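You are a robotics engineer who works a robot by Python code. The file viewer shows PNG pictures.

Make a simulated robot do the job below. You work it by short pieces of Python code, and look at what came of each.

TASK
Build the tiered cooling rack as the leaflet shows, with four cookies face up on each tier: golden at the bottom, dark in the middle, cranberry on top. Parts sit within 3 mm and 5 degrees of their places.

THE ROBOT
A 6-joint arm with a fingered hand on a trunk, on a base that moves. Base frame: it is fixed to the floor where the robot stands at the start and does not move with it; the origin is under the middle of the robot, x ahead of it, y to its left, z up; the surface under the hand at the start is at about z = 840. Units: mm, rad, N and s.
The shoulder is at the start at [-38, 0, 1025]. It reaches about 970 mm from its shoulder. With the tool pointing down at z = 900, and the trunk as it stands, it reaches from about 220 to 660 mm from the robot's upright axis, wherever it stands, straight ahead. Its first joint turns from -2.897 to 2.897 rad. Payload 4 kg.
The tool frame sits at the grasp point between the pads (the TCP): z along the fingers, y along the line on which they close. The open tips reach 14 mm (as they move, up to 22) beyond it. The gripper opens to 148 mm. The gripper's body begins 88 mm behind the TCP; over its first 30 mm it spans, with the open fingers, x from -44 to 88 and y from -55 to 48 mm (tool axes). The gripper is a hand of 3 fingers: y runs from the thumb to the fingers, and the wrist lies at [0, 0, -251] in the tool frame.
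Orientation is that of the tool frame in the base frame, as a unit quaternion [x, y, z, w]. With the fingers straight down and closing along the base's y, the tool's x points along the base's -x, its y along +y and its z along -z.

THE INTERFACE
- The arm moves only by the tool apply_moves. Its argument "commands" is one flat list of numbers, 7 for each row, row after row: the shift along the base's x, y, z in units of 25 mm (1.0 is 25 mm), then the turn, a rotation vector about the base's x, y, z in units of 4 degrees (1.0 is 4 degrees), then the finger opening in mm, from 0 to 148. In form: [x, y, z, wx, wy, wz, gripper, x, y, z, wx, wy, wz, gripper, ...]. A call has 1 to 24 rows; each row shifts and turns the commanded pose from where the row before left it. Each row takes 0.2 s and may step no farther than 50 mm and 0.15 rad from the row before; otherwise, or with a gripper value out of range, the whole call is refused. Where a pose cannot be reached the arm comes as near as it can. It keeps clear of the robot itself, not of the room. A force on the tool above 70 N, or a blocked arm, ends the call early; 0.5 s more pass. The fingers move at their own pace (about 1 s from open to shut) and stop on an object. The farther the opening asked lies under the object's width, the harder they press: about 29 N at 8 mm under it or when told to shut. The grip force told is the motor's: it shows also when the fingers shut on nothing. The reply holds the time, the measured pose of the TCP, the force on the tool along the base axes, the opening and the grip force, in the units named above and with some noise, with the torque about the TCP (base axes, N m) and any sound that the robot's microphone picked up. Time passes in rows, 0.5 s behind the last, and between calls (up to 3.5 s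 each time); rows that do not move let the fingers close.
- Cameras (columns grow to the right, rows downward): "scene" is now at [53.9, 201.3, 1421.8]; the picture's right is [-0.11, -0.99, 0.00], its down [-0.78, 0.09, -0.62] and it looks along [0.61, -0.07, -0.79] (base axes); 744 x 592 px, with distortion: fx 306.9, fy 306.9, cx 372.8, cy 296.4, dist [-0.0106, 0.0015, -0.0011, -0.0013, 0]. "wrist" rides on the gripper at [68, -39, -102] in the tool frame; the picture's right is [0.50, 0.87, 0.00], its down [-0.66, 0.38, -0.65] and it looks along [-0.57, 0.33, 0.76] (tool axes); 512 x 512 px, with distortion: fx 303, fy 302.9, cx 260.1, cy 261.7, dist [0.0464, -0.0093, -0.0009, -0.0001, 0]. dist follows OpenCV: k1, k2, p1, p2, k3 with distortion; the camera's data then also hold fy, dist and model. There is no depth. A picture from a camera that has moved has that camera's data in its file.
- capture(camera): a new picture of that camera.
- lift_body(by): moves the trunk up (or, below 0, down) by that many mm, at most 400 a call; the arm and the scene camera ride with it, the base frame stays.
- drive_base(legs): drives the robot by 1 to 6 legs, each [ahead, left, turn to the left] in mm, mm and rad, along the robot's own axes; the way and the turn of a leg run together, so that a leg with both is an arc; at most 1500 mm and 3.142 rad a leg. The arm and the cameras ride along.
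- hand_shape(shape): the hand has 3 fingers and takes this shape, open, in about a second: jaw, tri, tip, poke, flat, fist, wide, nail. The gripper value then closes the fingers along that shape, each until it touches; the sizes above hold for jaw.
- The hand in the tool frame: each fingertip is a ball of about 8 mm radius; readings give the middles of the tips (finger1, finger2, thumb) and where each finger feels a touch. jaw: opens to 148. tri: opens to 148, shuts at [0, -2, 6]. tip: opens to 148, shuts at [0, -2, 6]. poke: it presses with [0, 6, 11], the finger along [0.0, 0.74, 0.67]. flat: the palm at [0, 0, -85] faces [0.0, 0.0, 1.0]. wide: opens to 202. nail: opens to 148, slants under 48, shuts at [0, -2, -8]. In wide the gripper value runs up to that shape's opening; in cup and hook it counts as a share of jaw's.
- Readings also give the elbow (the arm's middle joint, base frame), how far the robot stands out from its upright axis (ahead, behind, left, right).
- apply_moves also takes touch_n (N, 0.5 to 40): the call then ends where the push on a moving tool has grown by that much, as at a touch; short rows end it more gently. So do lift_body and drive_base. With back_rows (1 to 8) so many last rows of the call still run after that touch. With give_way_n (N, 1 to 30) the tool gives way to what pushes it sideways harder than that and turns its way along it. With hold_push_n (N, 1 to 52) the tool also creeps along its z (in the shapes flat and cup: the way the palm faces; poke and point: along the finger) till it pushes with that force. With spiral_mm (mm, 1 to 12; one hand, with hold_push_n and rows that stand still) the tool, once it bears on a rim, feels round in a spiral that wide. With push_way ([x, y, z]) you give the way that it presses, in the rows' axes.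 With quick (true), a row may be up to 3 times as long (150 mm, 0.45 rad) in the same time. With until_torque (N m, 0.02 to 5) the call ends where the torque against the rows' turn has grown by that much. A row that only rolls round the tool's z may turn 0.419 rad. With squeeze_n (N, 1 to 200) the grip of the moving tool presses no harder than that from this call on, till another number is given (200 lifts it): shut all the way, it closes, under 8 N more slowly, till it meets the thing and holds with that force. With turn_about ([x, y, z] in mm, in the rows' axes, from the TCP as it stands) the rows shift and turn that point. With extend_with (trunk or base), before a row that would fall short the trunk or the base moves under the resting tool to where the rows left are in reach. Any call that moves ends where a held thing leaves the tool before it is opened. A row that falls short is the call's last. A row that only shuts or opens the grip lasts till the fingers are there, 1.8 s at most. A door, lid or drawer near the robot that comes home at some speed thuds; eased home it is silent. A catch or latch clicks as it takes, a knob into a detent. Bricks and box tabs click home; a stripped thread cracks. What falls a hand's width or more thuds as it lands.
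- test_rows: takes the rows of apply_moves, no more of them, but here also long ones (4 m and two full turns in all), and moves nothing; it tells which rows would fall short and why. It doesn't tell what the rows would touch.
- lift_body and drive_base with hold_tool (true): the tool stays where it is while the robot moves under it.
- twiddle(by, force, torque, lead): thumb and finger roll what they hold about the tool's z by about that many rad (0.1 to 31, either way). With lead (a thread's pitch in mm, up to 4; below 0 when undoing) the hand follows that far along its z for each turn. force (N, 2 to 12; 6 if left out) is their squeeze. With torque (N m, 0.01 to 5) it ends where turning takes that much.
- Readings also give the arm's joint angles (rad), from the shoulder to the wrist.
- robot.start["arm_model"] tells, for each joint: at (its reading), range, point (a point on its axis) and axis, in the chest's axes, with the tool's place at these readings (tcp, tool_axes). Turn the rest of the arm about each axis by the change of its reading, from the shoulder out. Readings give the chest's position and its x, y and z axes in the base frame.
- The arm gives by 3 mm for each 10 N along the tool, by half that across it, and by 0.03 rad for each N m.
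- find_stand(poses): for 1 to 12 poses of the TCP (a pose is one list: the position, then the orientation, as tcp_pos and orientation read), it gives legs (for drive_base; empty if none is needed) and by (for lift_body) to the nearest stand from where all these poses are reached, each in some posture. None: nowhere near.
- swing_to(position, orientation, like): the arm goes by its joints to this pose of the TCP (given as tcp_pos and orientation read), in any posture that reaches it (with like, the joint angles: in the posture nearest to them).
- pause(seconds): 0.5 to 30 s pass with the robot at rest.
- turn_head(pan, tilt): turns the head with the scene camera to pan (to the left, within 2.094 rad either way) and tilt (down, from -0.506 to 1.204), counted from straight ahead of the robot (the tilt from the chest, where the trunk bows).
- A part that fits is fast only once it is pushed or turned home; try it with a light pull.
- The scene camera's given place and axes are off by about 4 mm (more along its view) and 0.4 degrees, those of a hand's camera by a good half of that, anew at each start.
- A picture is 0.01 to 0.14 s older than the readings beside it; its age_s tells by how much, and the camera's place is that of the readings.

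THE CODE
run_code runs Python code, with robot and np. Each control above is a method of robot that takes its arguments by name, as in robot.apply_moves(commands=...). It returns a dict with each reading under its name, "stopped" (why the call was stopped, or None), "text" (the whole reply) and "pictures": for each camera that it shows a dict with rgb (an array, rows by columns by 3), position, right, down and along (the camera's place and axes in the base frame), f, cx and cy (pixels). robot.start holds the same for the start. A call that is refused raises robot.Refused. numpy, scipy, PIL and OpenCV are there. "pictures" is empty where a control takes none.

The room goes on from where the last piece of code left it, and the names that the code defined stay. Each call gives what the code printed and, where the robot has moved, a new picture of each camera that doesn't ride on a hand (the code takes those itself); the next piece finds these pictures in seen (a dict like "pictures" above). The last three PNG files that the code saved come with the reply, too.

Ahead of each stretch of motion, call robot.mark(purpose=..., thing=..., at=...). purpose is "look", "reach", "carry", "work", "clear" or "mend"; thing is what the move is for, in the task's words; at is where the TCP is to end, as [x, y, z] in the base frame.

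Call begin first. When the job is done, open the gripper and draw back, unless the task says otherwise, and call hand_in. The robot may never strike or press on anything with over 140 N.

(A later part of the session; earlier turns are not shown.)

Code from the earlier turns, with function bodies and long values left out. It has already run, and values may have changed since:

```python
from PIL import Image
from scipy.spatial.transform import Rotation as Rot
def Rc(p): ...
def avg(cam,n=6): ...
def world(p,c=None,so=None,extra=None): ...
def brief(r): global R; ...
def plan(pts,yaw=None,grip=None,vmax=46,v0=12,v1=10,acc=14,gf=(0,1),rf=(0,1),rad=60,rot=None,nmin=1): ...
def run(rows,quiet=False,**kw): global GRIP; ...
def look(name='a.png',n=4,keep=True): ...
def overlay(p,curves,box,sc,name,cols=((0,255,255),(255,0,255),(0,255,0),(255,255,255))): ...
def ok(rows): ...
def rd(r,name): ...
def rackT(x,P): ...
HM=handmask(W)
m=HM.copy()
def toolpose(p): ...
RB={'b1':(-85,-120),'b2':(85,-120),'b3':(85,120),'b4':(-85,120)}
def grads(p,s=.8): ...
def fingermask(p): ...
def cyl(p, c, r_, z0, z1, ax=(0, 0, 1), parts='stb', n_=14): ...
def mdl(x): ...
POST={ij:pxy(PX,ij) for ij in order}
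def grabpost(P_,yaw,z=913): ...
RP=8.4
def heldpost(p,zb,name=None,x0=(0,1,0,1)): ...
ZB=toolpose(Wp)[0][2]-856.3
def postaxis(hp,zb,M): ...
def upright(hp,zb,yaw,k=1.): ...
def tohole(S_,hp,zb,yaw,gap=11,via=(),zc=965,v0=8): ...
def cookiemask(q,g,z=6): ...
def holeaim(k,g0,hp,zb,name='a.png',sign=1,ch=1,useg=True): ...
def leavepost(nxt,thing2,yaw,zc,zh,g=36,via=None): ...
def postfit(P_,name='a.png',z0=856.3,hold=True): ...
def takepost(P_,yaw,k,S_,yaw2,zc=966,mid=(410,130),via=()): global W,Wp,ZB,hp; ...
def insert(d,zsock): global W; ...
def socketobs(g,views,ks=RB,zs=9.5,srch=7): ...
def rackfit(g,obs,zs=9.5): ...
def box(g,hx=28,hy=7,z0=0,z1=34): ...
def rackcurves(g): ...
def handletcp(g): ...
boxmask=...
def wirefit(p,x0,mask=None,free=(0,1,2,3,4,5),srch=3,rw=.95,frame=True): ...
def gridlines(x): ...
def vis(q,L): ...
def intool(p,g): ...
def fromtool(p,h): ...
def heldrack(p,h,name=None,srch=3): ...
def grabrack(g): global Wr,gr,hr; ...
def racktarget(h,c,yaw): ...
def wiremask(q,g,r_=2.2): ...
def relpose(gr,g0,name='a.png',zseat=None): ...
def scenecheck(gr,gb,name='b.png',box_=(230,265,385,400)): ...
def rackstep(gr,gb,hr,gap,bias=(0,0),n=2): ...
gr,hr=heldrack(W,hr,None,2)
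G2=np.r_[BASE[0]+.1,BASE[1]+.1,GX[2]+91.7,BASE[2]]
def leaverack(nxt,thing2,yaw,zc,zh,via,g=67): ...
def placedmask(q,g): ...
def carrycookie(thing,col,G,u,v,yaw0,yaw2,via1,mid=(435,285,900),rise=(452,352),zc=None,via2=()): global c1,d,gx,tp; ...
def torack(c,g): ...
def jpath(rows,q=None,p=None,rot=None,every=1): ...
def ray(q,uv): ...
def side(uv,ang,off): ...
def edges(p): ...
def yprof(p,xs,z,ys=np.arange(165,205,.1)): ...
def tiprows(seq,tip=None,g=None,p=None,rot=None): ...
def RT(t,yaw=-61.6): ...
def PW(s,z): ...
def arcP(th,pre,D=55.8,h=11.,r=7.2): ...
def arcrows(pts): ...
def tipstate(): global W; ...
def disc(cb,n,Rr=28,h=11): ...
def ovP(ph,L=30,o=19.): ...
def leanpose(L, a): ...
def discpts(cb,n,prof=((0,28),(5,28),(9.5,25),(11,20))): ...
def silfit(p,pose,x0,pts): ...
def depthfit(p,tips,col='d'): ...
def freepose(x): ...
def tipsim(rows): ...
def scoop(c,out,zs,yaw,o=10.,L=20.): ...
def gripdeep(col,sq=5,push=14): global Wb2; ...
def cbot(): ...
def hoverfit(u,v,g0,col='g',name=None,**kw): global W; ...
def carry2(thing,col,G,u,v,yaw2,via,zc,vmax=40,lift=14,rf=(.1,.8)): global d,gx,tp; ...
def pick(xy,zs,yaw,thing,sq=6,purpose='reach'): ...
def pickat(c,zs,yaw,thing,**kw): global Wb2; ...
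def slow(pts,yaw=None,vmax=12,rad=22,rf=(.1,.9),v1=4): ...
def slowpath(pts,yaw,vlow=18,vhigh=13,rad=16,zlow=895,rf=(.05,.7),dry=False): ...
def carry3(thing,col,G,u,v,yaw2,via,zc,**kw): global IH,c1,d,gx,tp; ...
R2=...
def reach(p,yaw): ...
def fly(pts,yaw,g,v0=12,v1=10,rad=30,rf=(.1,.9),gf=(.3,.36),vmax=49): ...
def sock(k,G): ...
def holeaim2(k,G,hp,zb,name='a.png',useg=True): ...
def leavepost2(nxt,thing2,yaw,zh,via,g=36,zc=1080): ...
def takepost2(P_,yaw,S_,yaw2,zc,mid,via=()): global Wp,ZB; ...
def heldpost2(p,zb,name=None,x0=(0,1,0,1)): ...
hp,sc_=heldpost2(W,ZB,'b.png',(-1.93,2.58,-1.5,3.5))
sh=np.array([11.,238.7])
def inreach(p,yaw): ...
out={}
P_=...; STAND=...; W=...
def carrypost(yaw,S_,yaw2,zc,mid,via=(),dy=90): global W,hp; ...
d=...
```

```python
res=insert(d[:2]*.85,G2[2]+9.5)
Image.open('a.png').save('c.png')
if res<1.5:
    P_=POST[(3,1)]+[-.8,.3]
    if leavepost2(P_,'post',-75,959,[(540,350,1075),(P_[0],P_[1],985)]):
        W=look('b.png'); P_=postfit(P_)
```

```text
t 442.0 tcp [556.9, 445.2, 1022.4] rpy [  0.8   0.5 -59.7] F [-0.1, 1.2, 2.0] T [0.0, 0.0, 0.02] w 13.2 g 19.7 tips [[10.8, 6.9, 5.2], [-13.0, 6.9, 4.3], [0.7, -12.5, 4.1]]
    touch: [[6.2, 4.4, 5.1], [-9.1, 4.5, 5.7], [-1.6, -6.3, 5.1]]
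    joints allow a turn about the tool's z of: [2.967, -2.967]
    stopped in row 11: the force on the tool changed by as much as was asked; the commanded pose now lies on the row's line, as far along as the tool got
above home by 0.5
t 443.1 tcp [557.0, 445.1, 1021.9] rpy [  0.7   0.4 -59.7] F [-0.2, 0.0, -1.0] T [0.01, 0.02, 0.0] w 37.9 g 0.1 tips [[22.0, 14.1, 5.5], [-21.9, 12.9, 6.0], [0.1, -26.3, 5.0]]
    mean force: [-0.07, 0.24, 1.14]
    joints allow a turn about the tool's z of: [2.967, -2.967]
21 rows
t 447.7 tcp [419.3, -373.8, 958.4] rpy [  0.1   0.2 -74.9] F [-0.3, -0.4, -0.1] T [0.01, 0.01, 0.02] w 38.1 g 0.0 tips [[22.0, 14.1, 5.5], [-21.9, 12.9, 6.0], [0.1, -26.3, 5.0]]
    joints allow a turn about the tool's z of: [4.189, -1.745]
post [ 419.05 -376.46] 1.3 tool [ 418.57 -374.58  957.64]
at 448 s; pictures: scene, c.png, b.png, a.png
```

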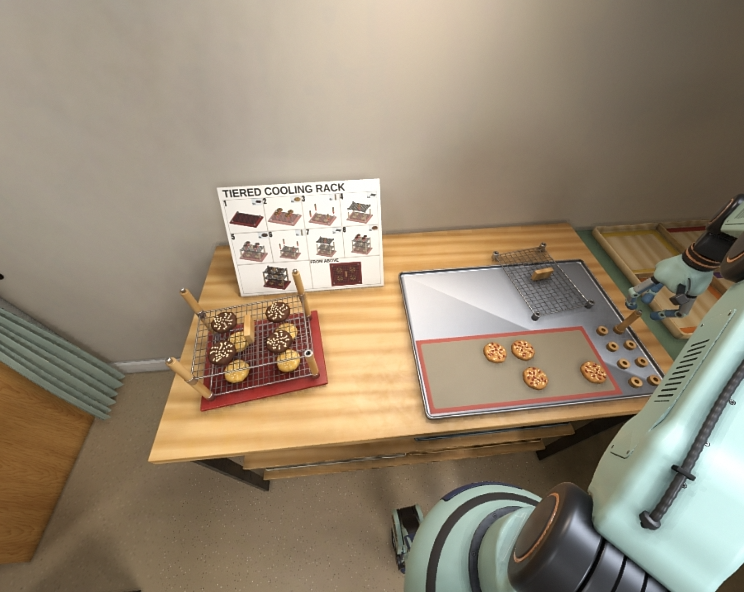

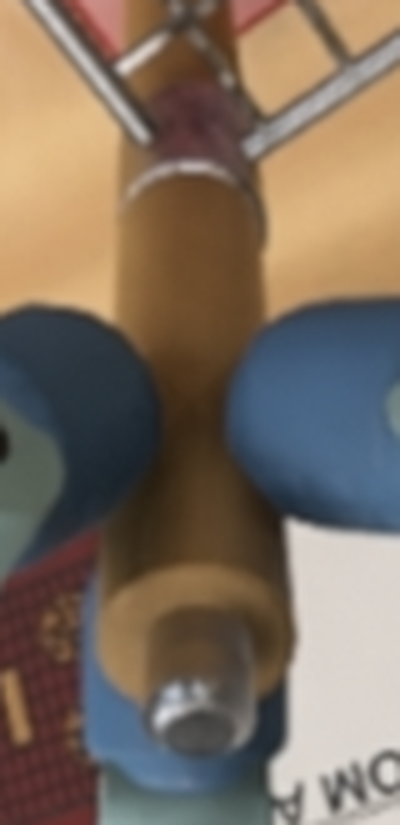

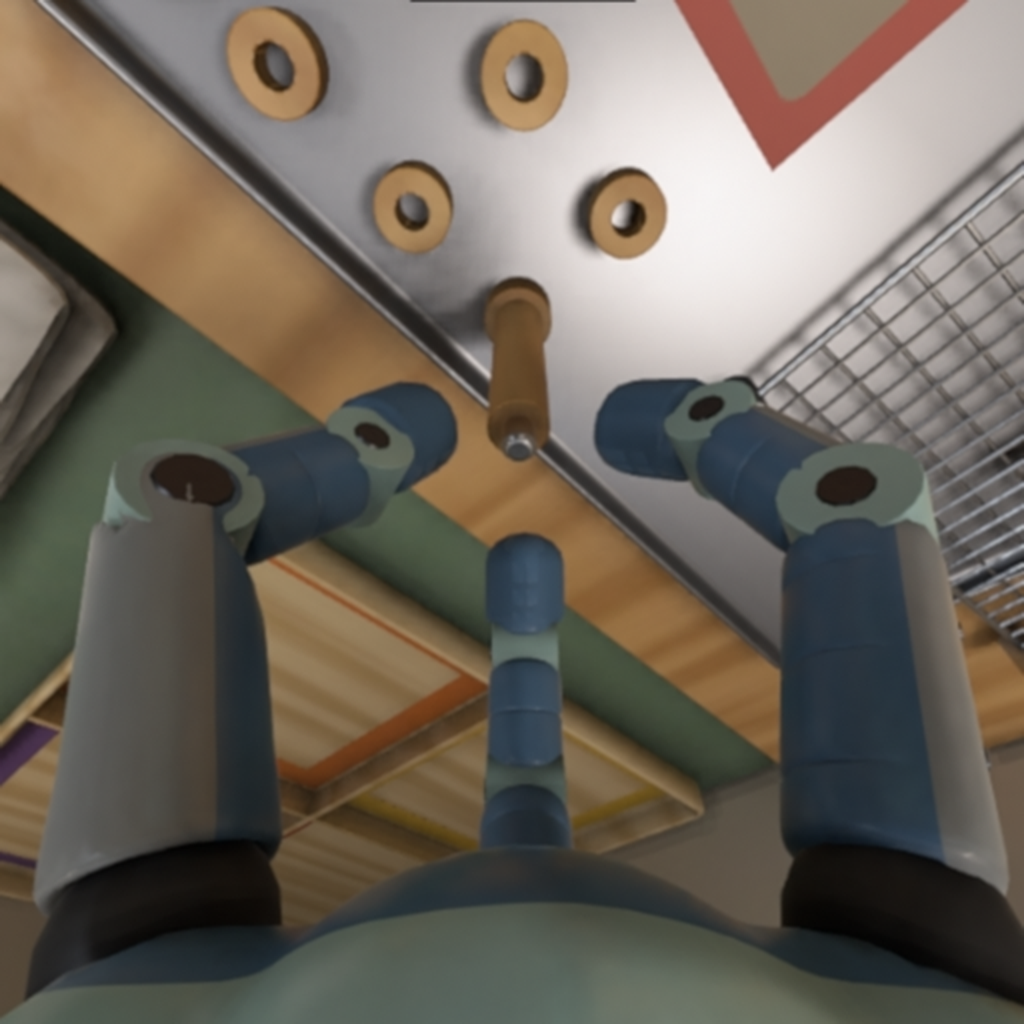

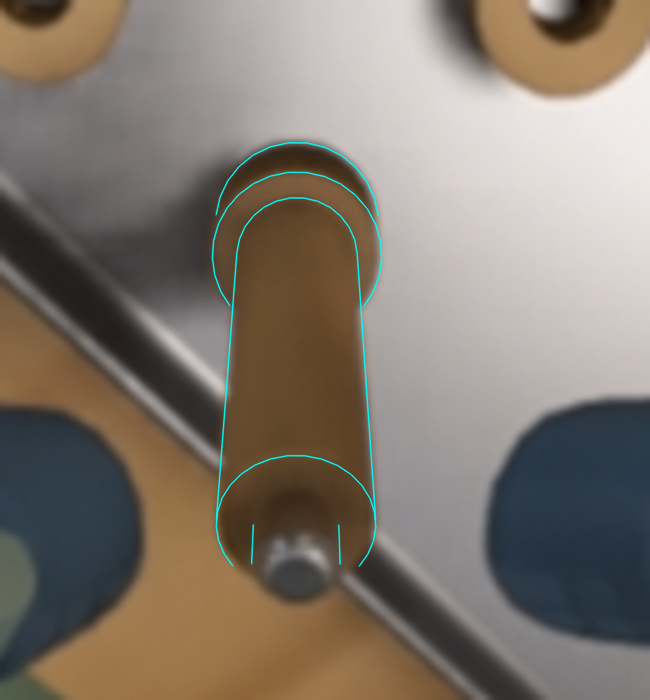

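```python
if takepost2(P_,-75,sock('b1',G2),-90,1054,(410,110)):
    d,gx=holeaim2('b1',G2,hp,ZB); print(d)
```

```text
t 450.4 tcp [418.0, -376.9, 912.5] rpy [ -0.1  -0.1 -75.5] F [-0.1, -0.8, 0.7] T [0.0, 0.01, -0.04] w 14.0 g 19.8 tips [[11.7, 6.0, 4.7], [-11.7, 5.9, 5.6], [-0.3, -12.8, 4.7]]
    mean force: [0.35, 0.19, 0.39]
    touch: [[7.6, 3.6, 4.3], [-6.7, 4.0, 5.6], [-0.3, -8.3, 5.4]]
    joints allow a turn about the tool's z of: [4.189, -1.745]
ZB 56.252074068529396
t 454.8 tcp [410.7, 109.2, 1055.9] rpy [  0.1  -0.1 -82. ] F [-0.1, 0.4, 0.1] T [-0.03, 0.02, 0.0] w 14.6 g 20.1 tips [[11.3, 7.0, 5.7], [-11.7, 5.9, 5.6], [-0.3, -12.8, 4.7]]
    touch: [[7.3, 3.8, 5.5], [-8.1, 3.5, 4.8], [0.4, -8.3, 4.9]]
    joints allow a turn about the tool's z of: [3.142, -2.793]
[ 0.35  0.82 -0.47  0.75] 1.7
13 rows
t 457.8 tcp [389.3, 429.6, 1039.1] rpy [ -0.2  -0.5 -90.1] F [-0.5, -0.4, 0.1] T [0.01, -0.01, -0.03] w 14.2 g 20.2 tips [[11.8, 7.4, 5.2], [-12.2, 7.2, 4.6], [0.0, -12.8, 3.7]]
    touch: [[6.5, 5.3, 5.0], [-8.0, 5.7, 4.6], [-0.1, -8.1, 4.8]]
    joints allow a turn about the tool's z of: [2.269, -3.665]
[0.27 0.32 0.39 1.4 ] 1.62
grid [462.14 557.27 954.48   6.24] 7.99 101 socket by grid [390.68 428.74 963.87] by ring [390.67 427.92] 1.71 48 pin [388.67 430.84 971.65] tilt [1.07 0.64] tool [ 388.72  431.22 1037.9 ]
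[ 2.   -2.65 -7.78]
at 458 s; pictures: scene, c.png, b.png, a.png
```

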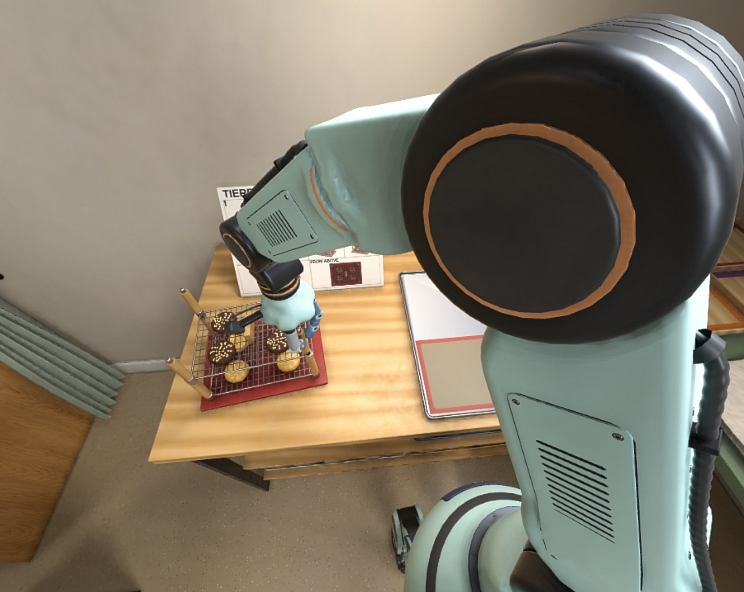

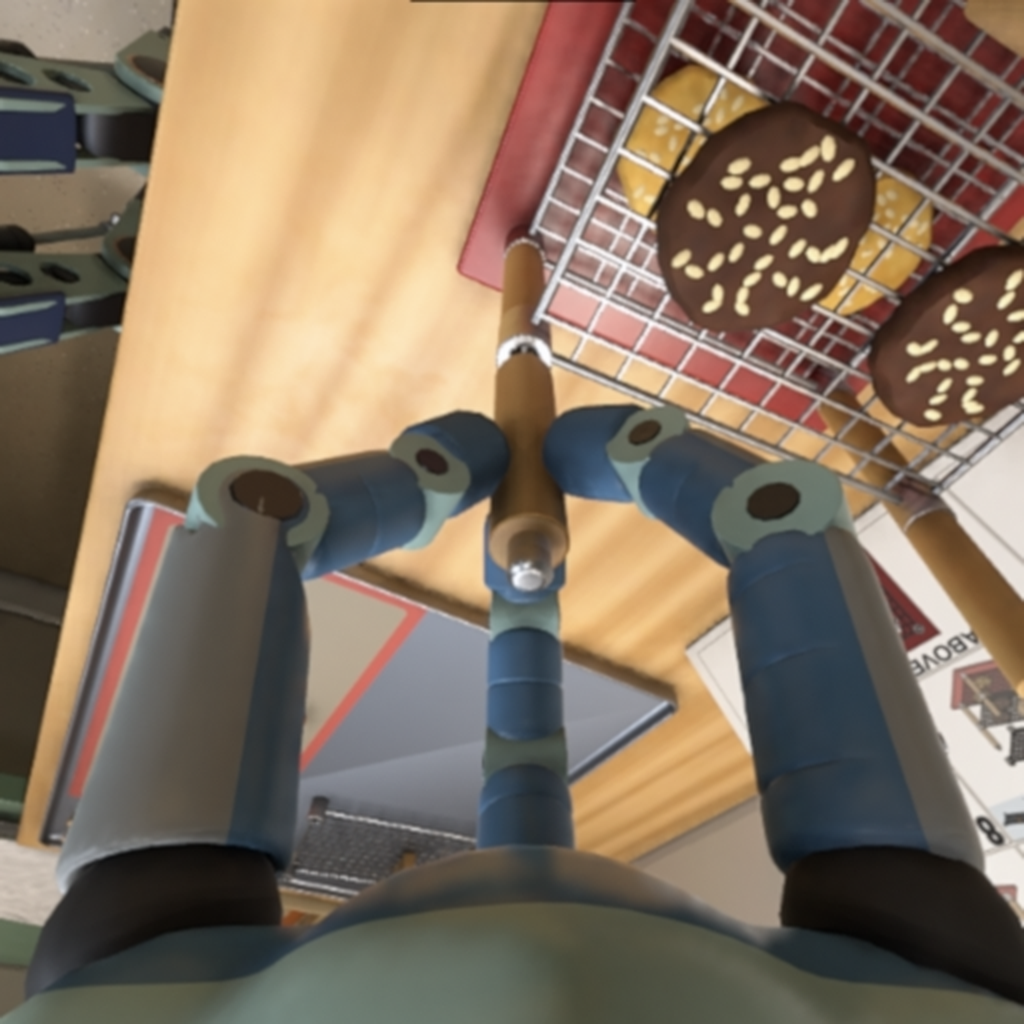

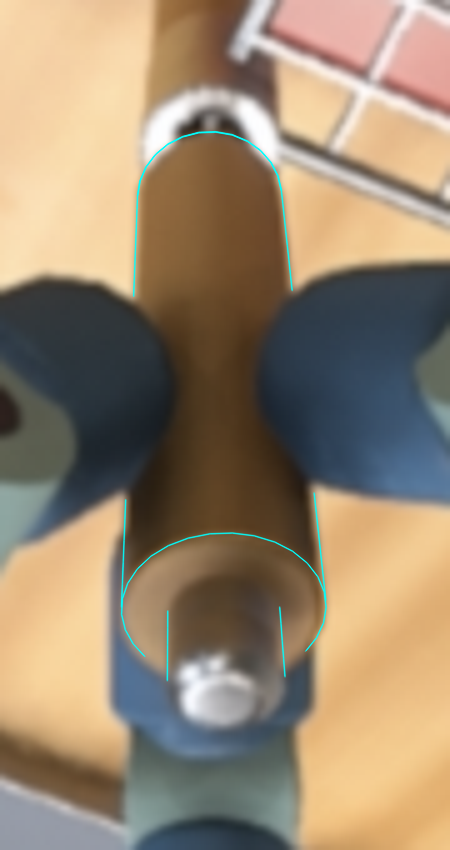

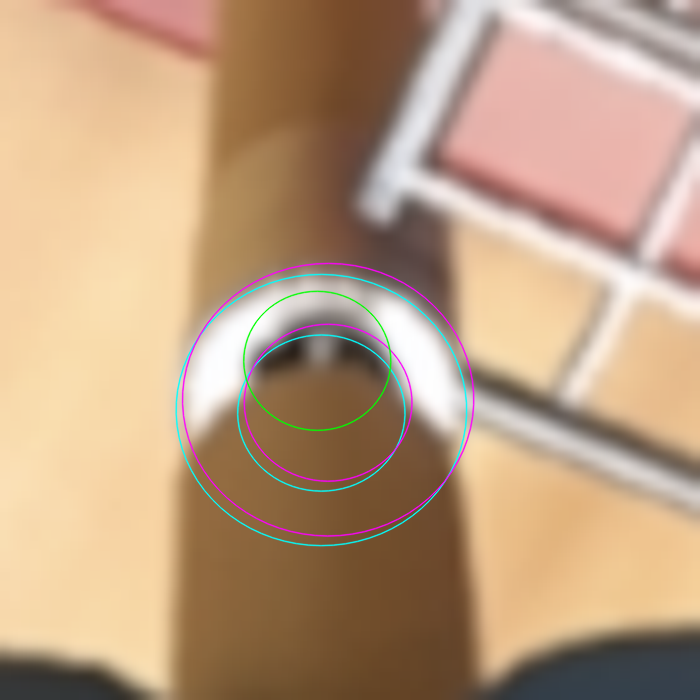

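```python
res=insert(d[:2]*.85,G2[2]+9.5)
Image.open('a.png').save('c.png')
if res<1.5:
    h=handletcp(R2)
    if leavepost2(h,'rack',R2[3],923,[(405,330,1075),(h[0]-10,h[1]+10,955)],g=48):
        W=look('b.png'); q=world(W); g2,sc_,nn=wirefit(q,R2,mask=m|fingermask(W)|boxmask(q,R2),srch=4); print(g2,sc_,nn,toolpose(W)[0])
        overlay(q,vis(q,gridlines(g2)+box(g2,26,6.5)+rackcurves(g2)[2:]),(0,0,512,400),2,'a.png',cols=((0,255,255),))
```

```text
t 461.1 tcp [391.0, 426.7, 1020.7] rpy [ -0.2  -0.5 -90.1] F [-0.1, 0.1, 1.3] T [0.03, 0.04, -0.04] w 14.6 g 19.6 tips [[11.5, 6.0, 4.4], [-12.2, 7.2, 4.6], [0.0, -12.8, 3.7]]
    touch: [[6.8, 5.5, 5.2], [-7.1, 5.8, 5.5], [-0.3, -7.9, 3.4]]
    joints allow a turn about the tool's z of: [2.269, -3.665]
    stopped in row 14: the force on the tool changed by as much as was asked; the commanded pose now lies on the row's line, as far along as the tool got
above home by 1.0
t 462.2 tcp [391.2, 426.6, 1020.3] rpy [ -0.2  -0.5 -90.1] F [0.3, 0.5, -0.4] T [0.04, -0.05, 0.03] w 36.3 g 0.0 tips [[22.0, 13.2, 5.3], [-23.4, 12.4, 6.2], [0.3, -26.0, 6.4]]
    mean force: [-0.28, 0.22, 0.84]
    joints allow a turn about the tool's z of: [2.269, -3.665]
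19 rows
t 466.5 tcp [623.6, -240.9, 922.8] rpy [  0.2  -0.2 -83.8] F [-0.2, 0.2, -0.1] T [0.0, -0.02, -0.03] w 48.0 g 0.0 tips [[27.0, 15.9, 6.3], [-28.5, 16.6, 5.7], [0.0, -31.9, 6.0]]
    joints allow a turn about the tool's z of: [3.665, -2.269]
[ 614.8  -242.92  856.7   -83.45    0.36   -0.17] 5.88 446 [ 621.12 -241.4   922.83]
at 466 s; pictures: scene, c.png, b.png, a.png
```

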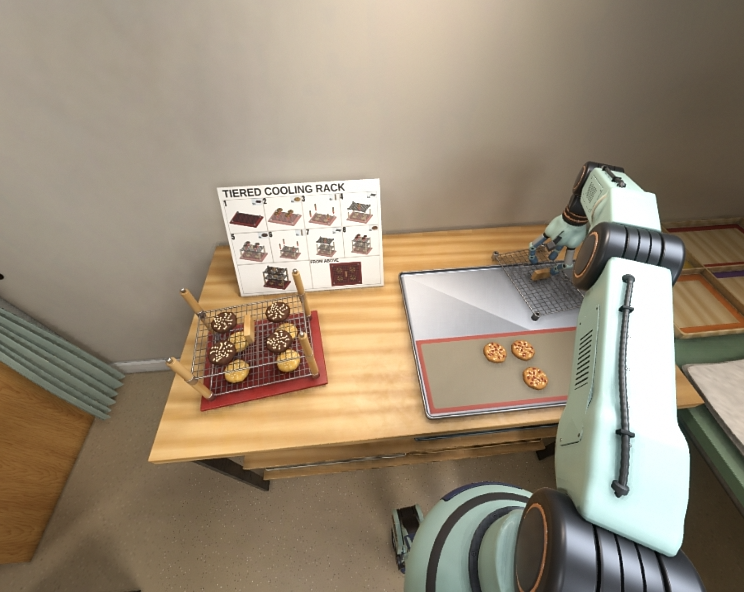

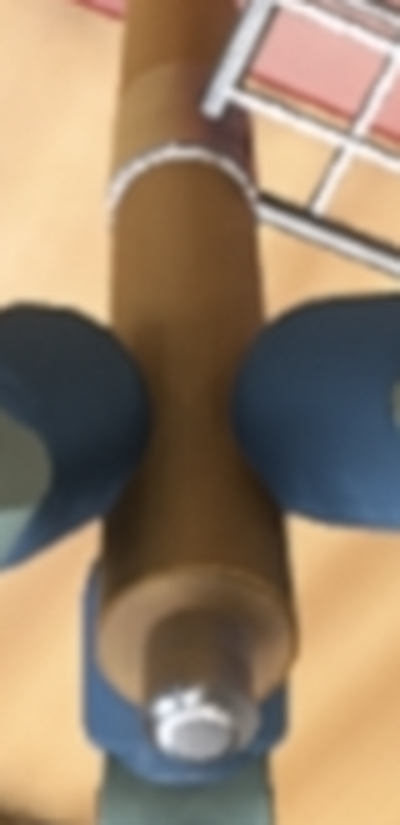

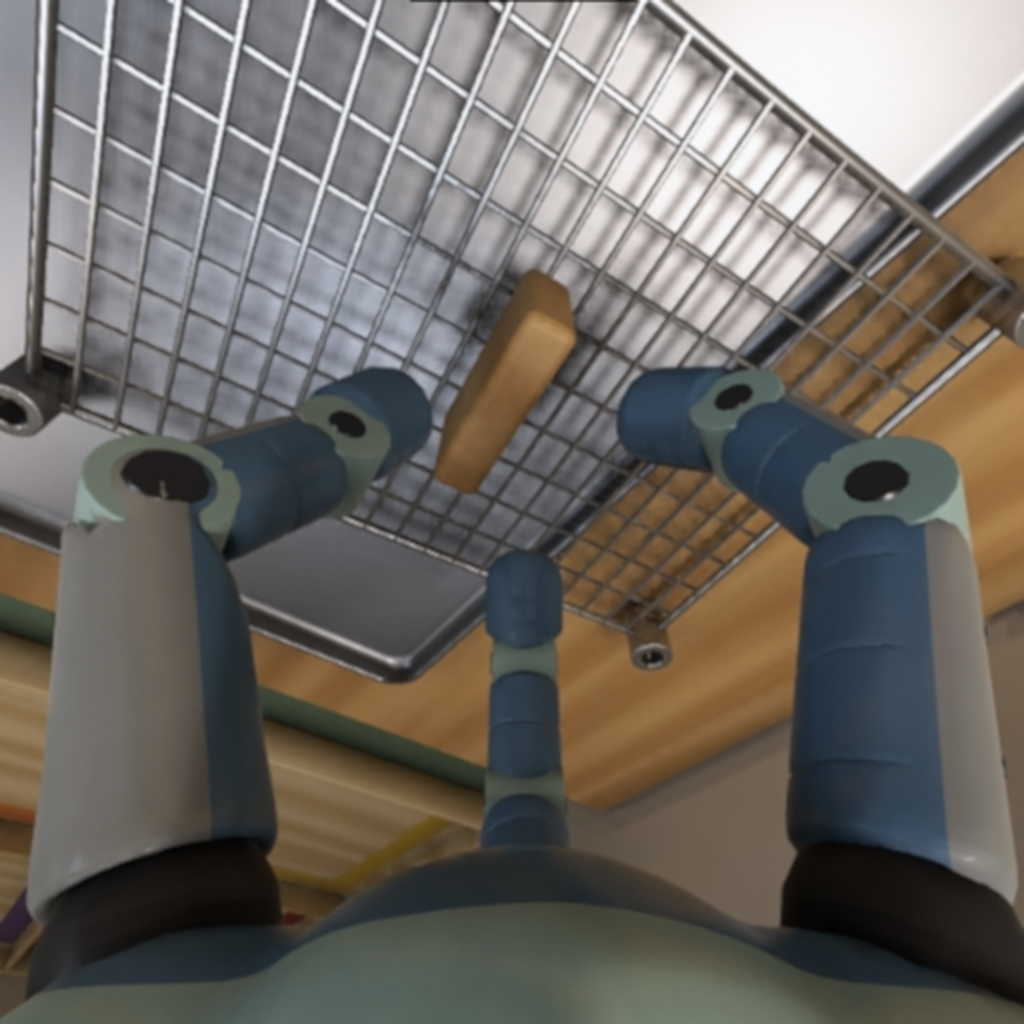

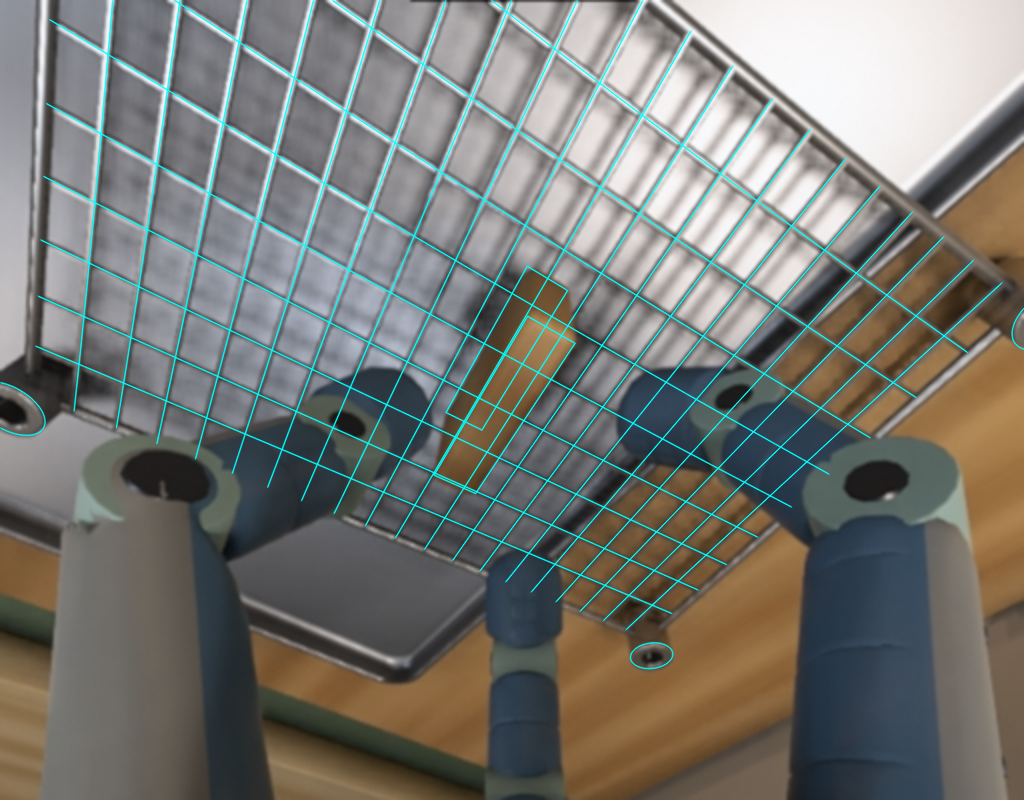

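```python
S0=avg('scene',8); S0['cam']='scene'; S0['stand']=STAND
grabrack(g2)
if R['width']>8 and not R['stopped']:
    T_,rot=racktarget(hr,[G2[0],G2[1],G2[2]+9.5+80+12.4+9],G2[3]); print('hover',T_)
    robot.mark(purpose='carry',thing='rack',at=[T_[0],T_[1],T_[2]-19]); p0=np.array(R['tcp_pos'])
    rows=plan([p0+[0,0,55],(500,-10,1040),(470,190,1104)],rot=rot,v0=4,v1=10,vmax=31,acc=6,rad=30,rf=(.15,1)); print(len(rows))
    if len(rows)<=24 and ok(rows):
        run(rows); W=look('b.png',3); gr,hr=heldrack(W,hr,'a.png')
```

```text
t 469.6 tcp [619.6, -241.9, 882.1] rpy [  0.1  -0.1 -83.2] F [0.3, 0.8, -0.2] T [-0.02, 0.02, 0.01] w 18.5 g 0.0 tips [[12.4, 8.0, 6.4], [-16.2, 9.1, 6.0], [0.1, -19.7, 6.2]]
    mean force: [0.42, 0.48, 0.25]
    touch: [[11.2, 1.4, 6.7], -, [-0.1, -13.1, 5.9]]
    joints allow a turn about the tool's z of: [3.665, -2.269]
rack [ 615.37 -242.38  856.32  -83.18    0.82   -0.22] 5.6 399 in tool [-0.16 -5.16 25.09] [-0.6  -0.04  0.07]
hover [ 461.47  562.2  1090.31]
22
t 474.5 tcp [472.1, 190.9, 1103.2] rpy [-0.8  0.3  6.7] F [0.4, 0.5, -1.7] T [-0.03, 0.0, -0.01] w 15.4 g 24.3 tips [[5.1, 5.1, 5.6], [-4.7, 6.1, 1.3], [0.1, -18.1, 4.5]]
    touch: [[2.7, 2.1, 5.3], -, [-0.6, -13.9, 4.8]]
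    joints allow a turn about the tool's z of: [4.538, -1.396]
rack [ 473.27  184.12 1076.37    9.85   -0.08    0.76] 6.45 394 in tool [-1.47 -6.02 28.06] [-0.65  0.46 -3.1 ]
at 475 s; pictures: scene, b.png, a.png
```

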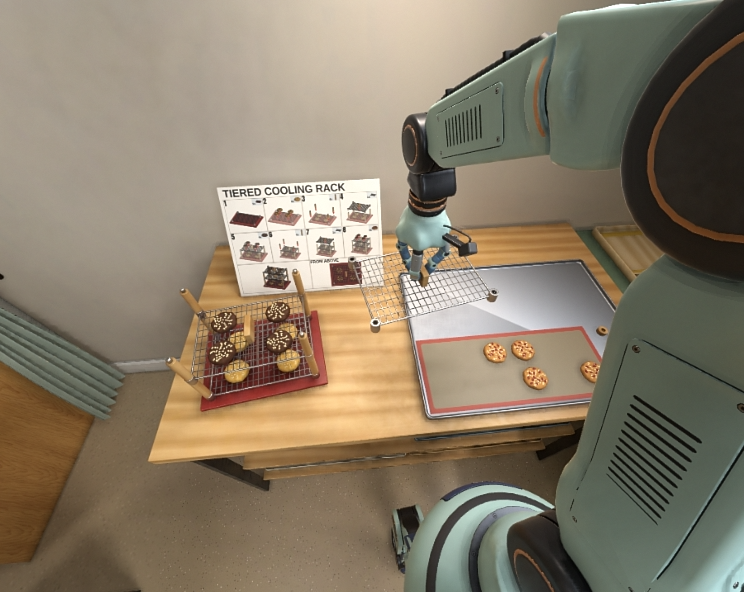

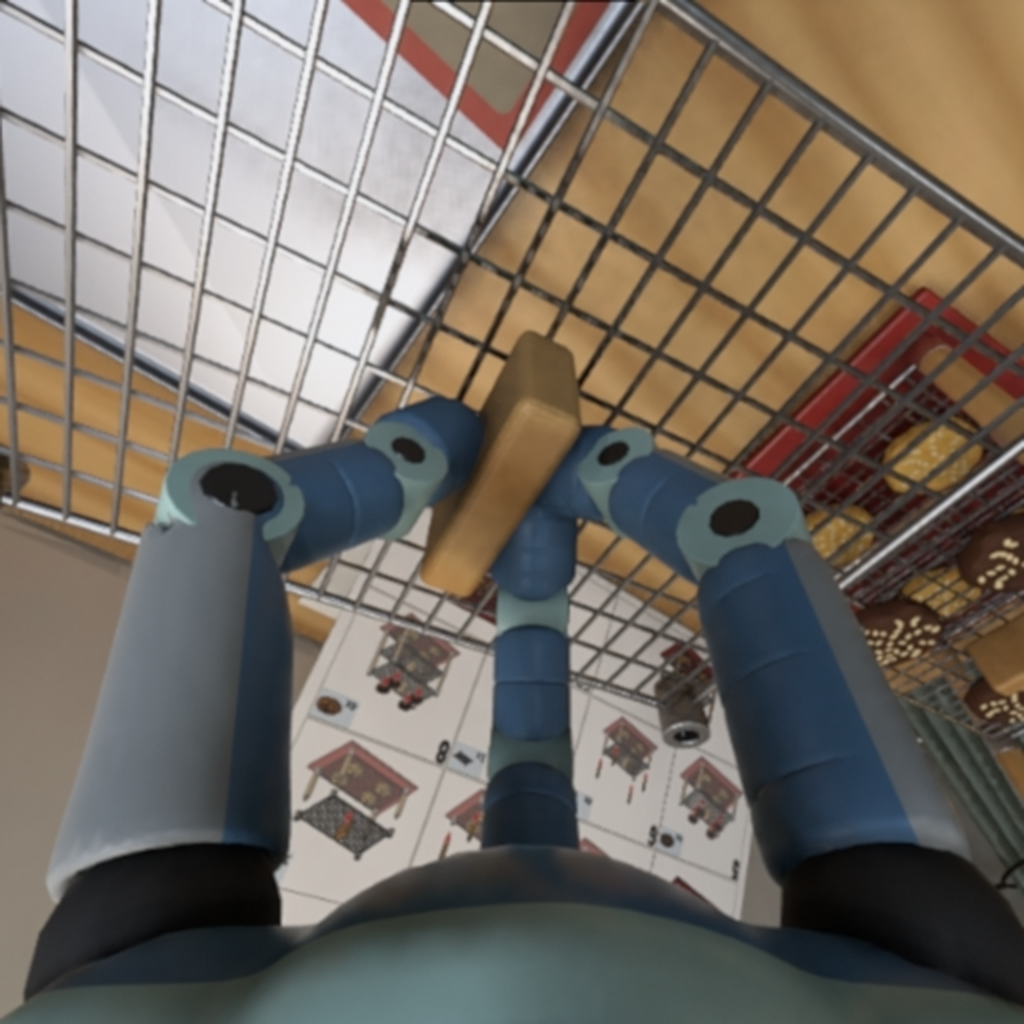

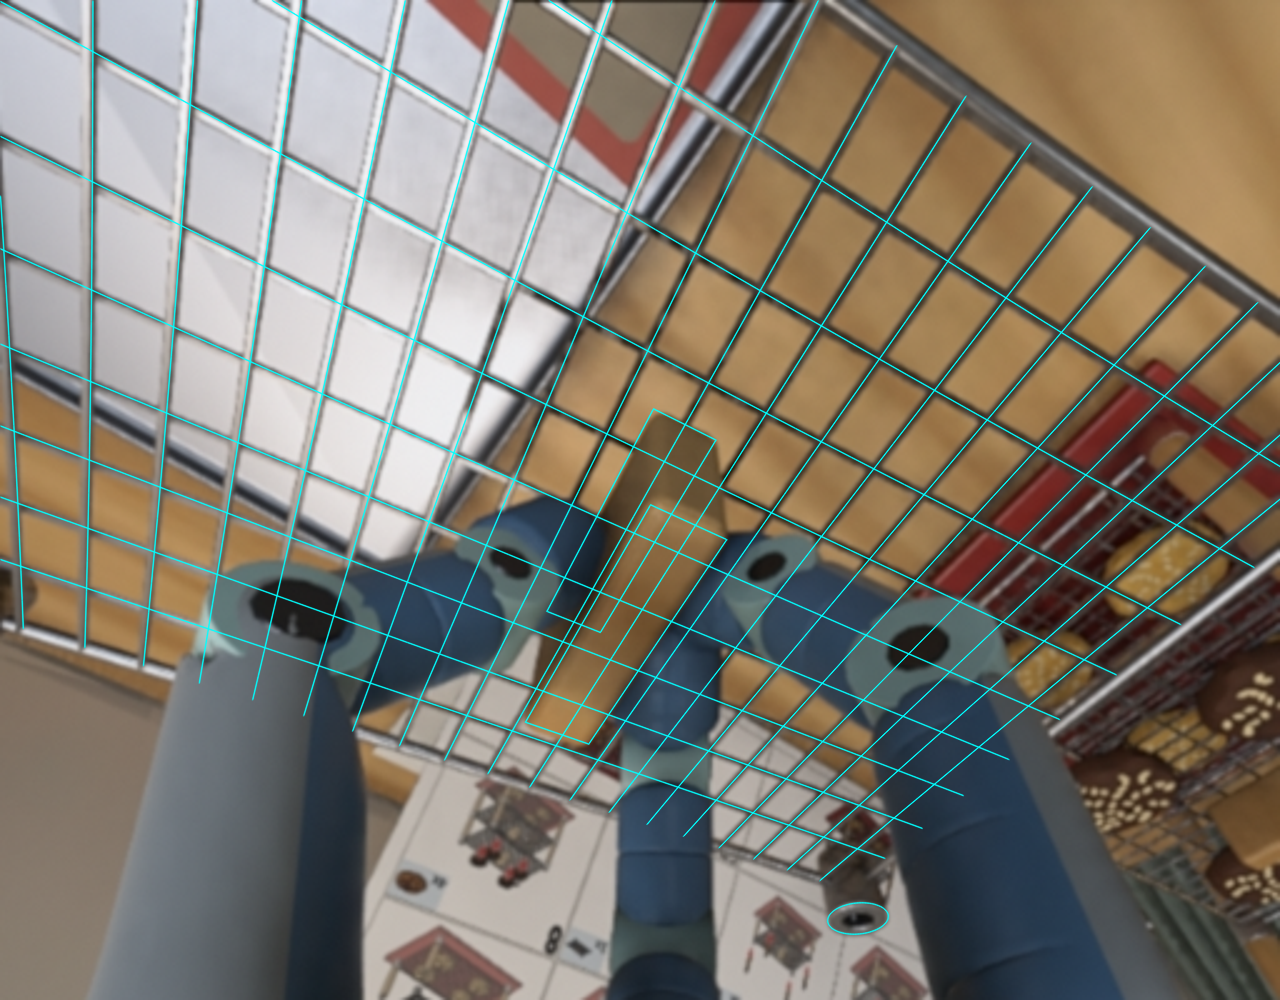

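```python
T_,rot=racktarget(hr,[G2[0]+.5,G2[1]-.3,G2[2]+9.5+80+12.4+9],G2[3]); print('hover',T_)
robot.mark(purpose='carry',thing='rack',at=[T_[0],T_[1],T_[2]-19])
rows=plan([(T_[0],T_[1],1108),T_],rot=rot,v0=8,v1=4,vmax=24,acc=6,rad=10,rf=(0,.5)); print(len(rows))
def relpose2(gr,G,name='a.png'):
    q=world(W); g0=np.r_[G[:4],0,0]; mm=m|fingermask(W)|wiremask(q,gr)|placedmask(q,g0)|boxmask(q,gr)|boxmask(q,g0)
    gb,sc_,nn=wirefit(q,g0,mask=mm,free=(0,1,2,3),srch=3); print('lower grid',gb,sc_,nn)
    out={}
    for k in RB:
        pin=rackT(gb,[(*RB[k],9.5+80)])[0]; s=rackT(gr,[(*RB[k],-12.4)])[0]; out[k]=pin-s; print(k,'move',(pin-s).round(1))
    if name: overlay(q,vis(q,gridlines(gb)+sum([cyl(q,rackT(gb,[(*RB[k],0)])[0,:2],RP,gb[2]+9.5,gb[2]+79.5) for k in RB],[])),(0,0,512,400),2.5,name,cols=((0,255,255),))
    return gb,out
if len(rows)<=24 and ok(rows):
    run(rows); W=look('b.png',5); gr,hr=heldrack(W,hr); gb,out=relpose2(gr,G2)
```

```text
hover [ 460.65  562.74 1093.25]
20
t 479.0 tcp [459.9, 562.0, 1093.1] rpy [-0.3 -0.2  3.2] F [-0.8, -0.2, -2.2] T [-0.01, -0.03, -0.01] w 15.7 g 24.8 tips [[6.6, 4.0, 5.6], [-2.5, 6.8, -0.5], [0.4, -19.2, 4.5]]
    touch: [[4.4, 1.1, 5.9], [-0.3, 2.8, 1.6], [1.0, -13.7, 4.8]]
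    joints allow a turn about the tool's z of: [3.665, -2.094]
rack [ 461.18  555.34 1066.34    6.74   -0.04    0.16] 3.46 406 in tool [ 0.48 -7.19 26.93] [-0.28  0.46 -3.61]
lower grid [464.04 556.52 955.35   6.23   0.     0.  ] 5.31 164
b1 move [ 1.7  1.8 -9.4]
b2 move [ 1.9  0.3 -8.9]
b3 move [ 4.1  0.6 -8.8]
b4 move [ 3.9  2.1 -9.2]
at 479 s; pictures: scene, b.png, a.png
```

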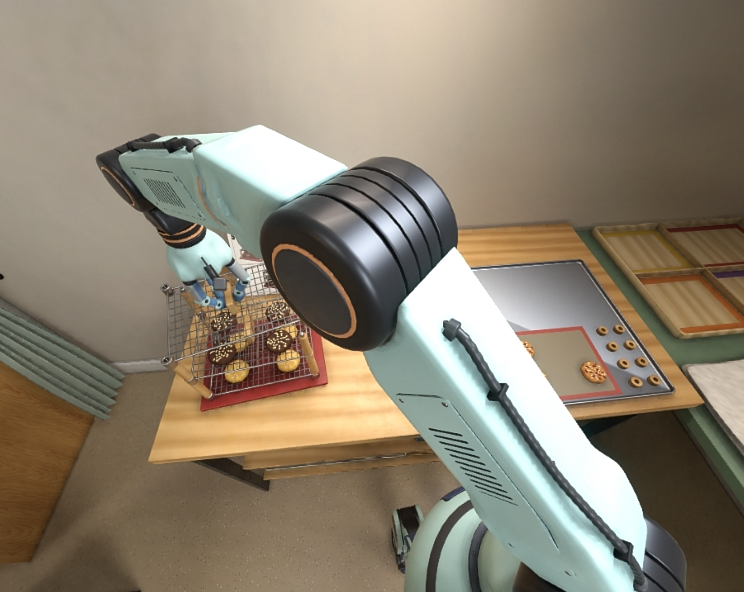

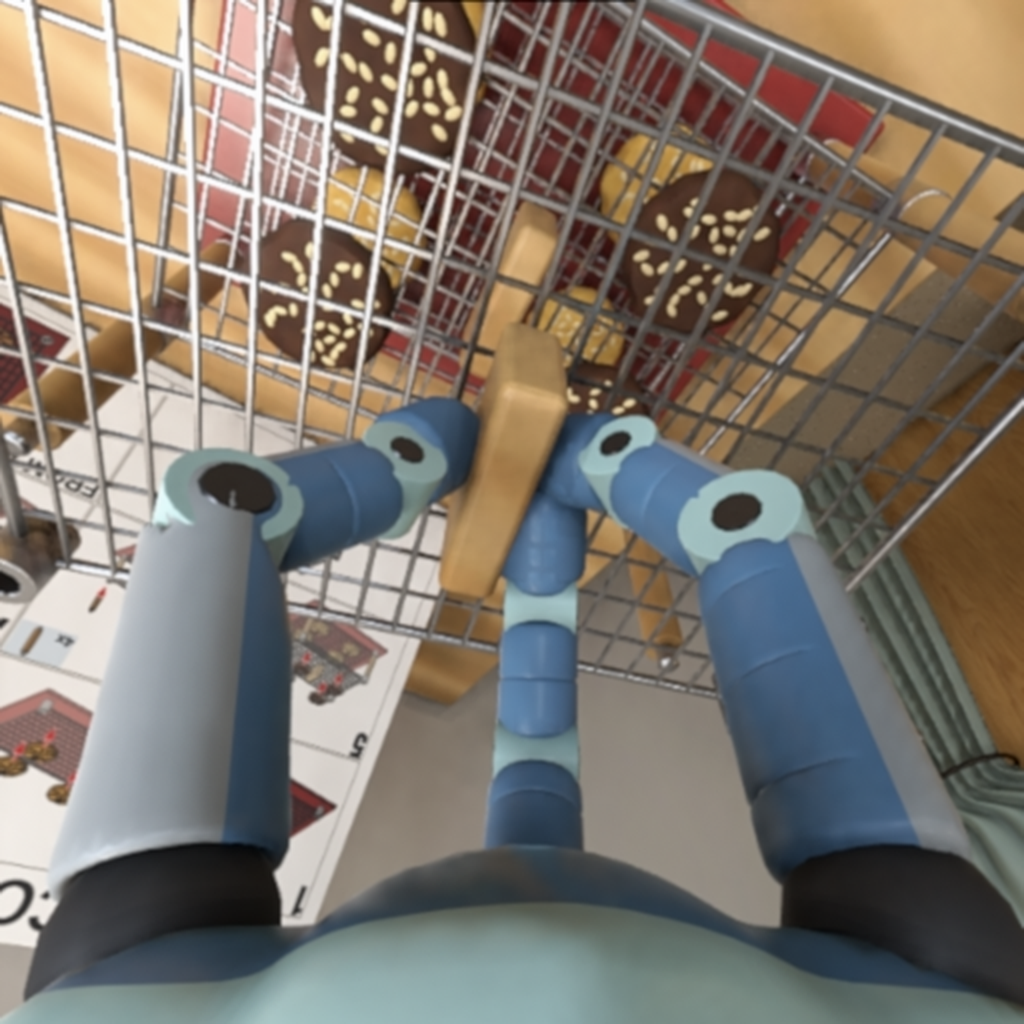

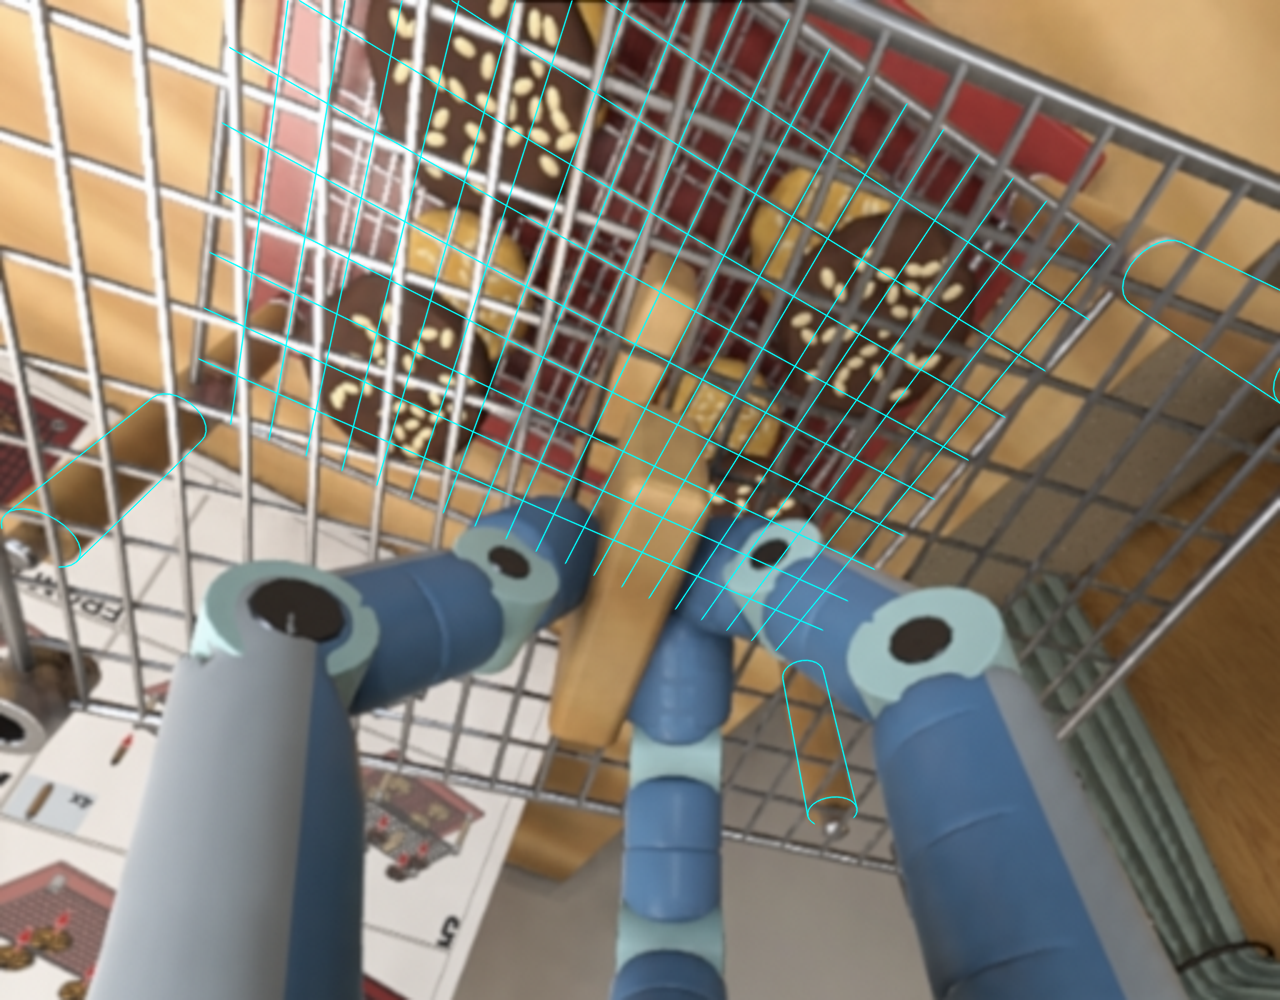

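```python
def heldrack2(p,h,yaws=(-14,-11,-8,-5,-2,2),name='a.png'):
    q=world(p); g0=fromtool(p,h); res=[]
    for dy in yaws:
        g1=np.array(g0); g1[3]+=dy
        g,sc_,nn=wirefit(q,g1,mask=HM|fingermask(p)|boxmask(q,g1),srch=3); res.append((sc_,g)); print(dy,g,sc_)
    g=max(res,key=lambda t:t[0])[1]; h2=intool(p,g)
    print('rack',g,'in tool',h2[0],(Rot.from_matrix(h2[1])*Rot.from_quat([0,1,0,0]).inv()).as_euler('xyz',degrees=True))
    if name: overlay(q,vis(q,gridlines(g)+box(g,26,6.5)+rackcurves(g)[2:]),(0,0,512,400),2.5,name,cols=((0,255,255),))
    return g,h2
gr,hr=heldrack2(W,hr,yaws=(-8,-4,4,7,10,13))
```

```text
-8 [ 459.37  554.76 1067.48   -1.61    0.54    1.7 ] 3.55
-4 [ 465.77  550.86 1064.39    2.09    1.91    0.58] 3.55
4 [ 461.72  552.21 1061.1    11.44    1.72    0.43] 4.02
7 [ 462.78  556.64 1065.38   15.46    0.04   -1.96] 6.26
10 [ 462.78  556.65 1065.43   15.47    0.07   -2.07] 6.27
13 [ 462.72  556.6  1065.68   15.46   -0.18   -1.98] 6.33
rack [ 462.72  556.6  1065.68   15.46   -0.18   -1.98] in tool [-1.13 -6.02 27.6 ] [ -0.19  -1.74 -12.32]
at 479 s; pictures: a.png
```

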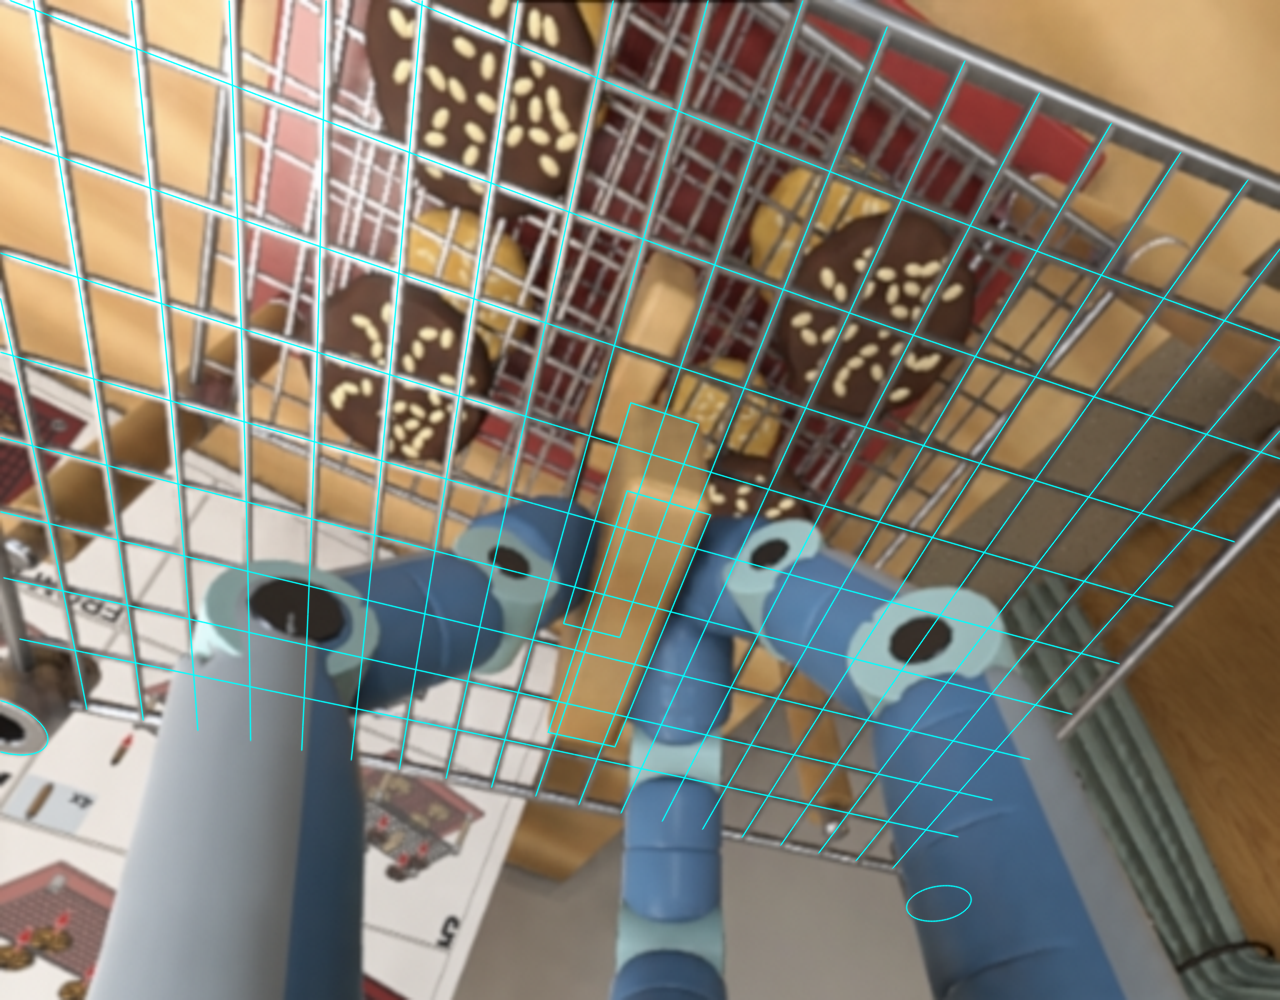

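```python
gb,out=relpose2(gr,G2,None)
rows=rackstep(gr,gb,hr,8,n=5); assert ok(rows); run(rows)
W=look('b.png',5); gr,hr=heldrack2(W,hr,yaws=(-2,0,2),name='c.png'); gb,out=relpose2(gr,G2)
```

```text
lower grid [463.94 556.47 955.32   6.19   0.     0.  ] 5.93 171
b1 move [-20.9   9.6  -5.9]
b2 move [-15.6 -17.3 -11.8]
b3 move [ 22.5 -10.  -11. ]
b4 move [17.2 16.9 -5.2]
shift [ 3.18  0.07 -0.46] turn [-0.19  1.98 -9.27]
t 480.5 tcp [463.2, 564.3, 1093.9] rpy [-0.9  1.4 -6.4] F [0.7, -0.4, -2.2] T [0.02, 0.01, 0.01] w 15.7 g 25.0 tips [[6.6, 4.0, 5.6], [-2.5, 6.8, -0.5], [0.4, -19.2, 4.5]]
    touch: [[4.7, 0.1, 6.1], -, [1.3, -14.3, 4.9]]
    joints allow a turn about the tool's z of: [3.665, -2.269]
-2 [ 463.32  557.08 1064.73    5.99   -0.2    -0.49] 6.14
0 [ 463.32  557.09 1064.75    6.     -0.19   -0.47] 6.08
2 [ 463.36  557.12 1064.82    6.     -0.12   -0.26] 6.13
rack [ 463.32  557.08 1064.73    5.99   -0.2    -0.49] in tool [-1.18 -5.94 27.91] [ -0.38  -2.11 -12.27]
lower grid [462.51 557.57 954.19   6.02   0.     0.  ] 5.7 188
b1 move [-0.8  0.5 -8.3]
b2 move [-0.9  0.6 -9.8]
b3 move [-1.   0.6 -9. ]
b4 move [-1.   0.5 -7.5]
at 481 s; pictures: scene, b.png, c.png, a.png
```

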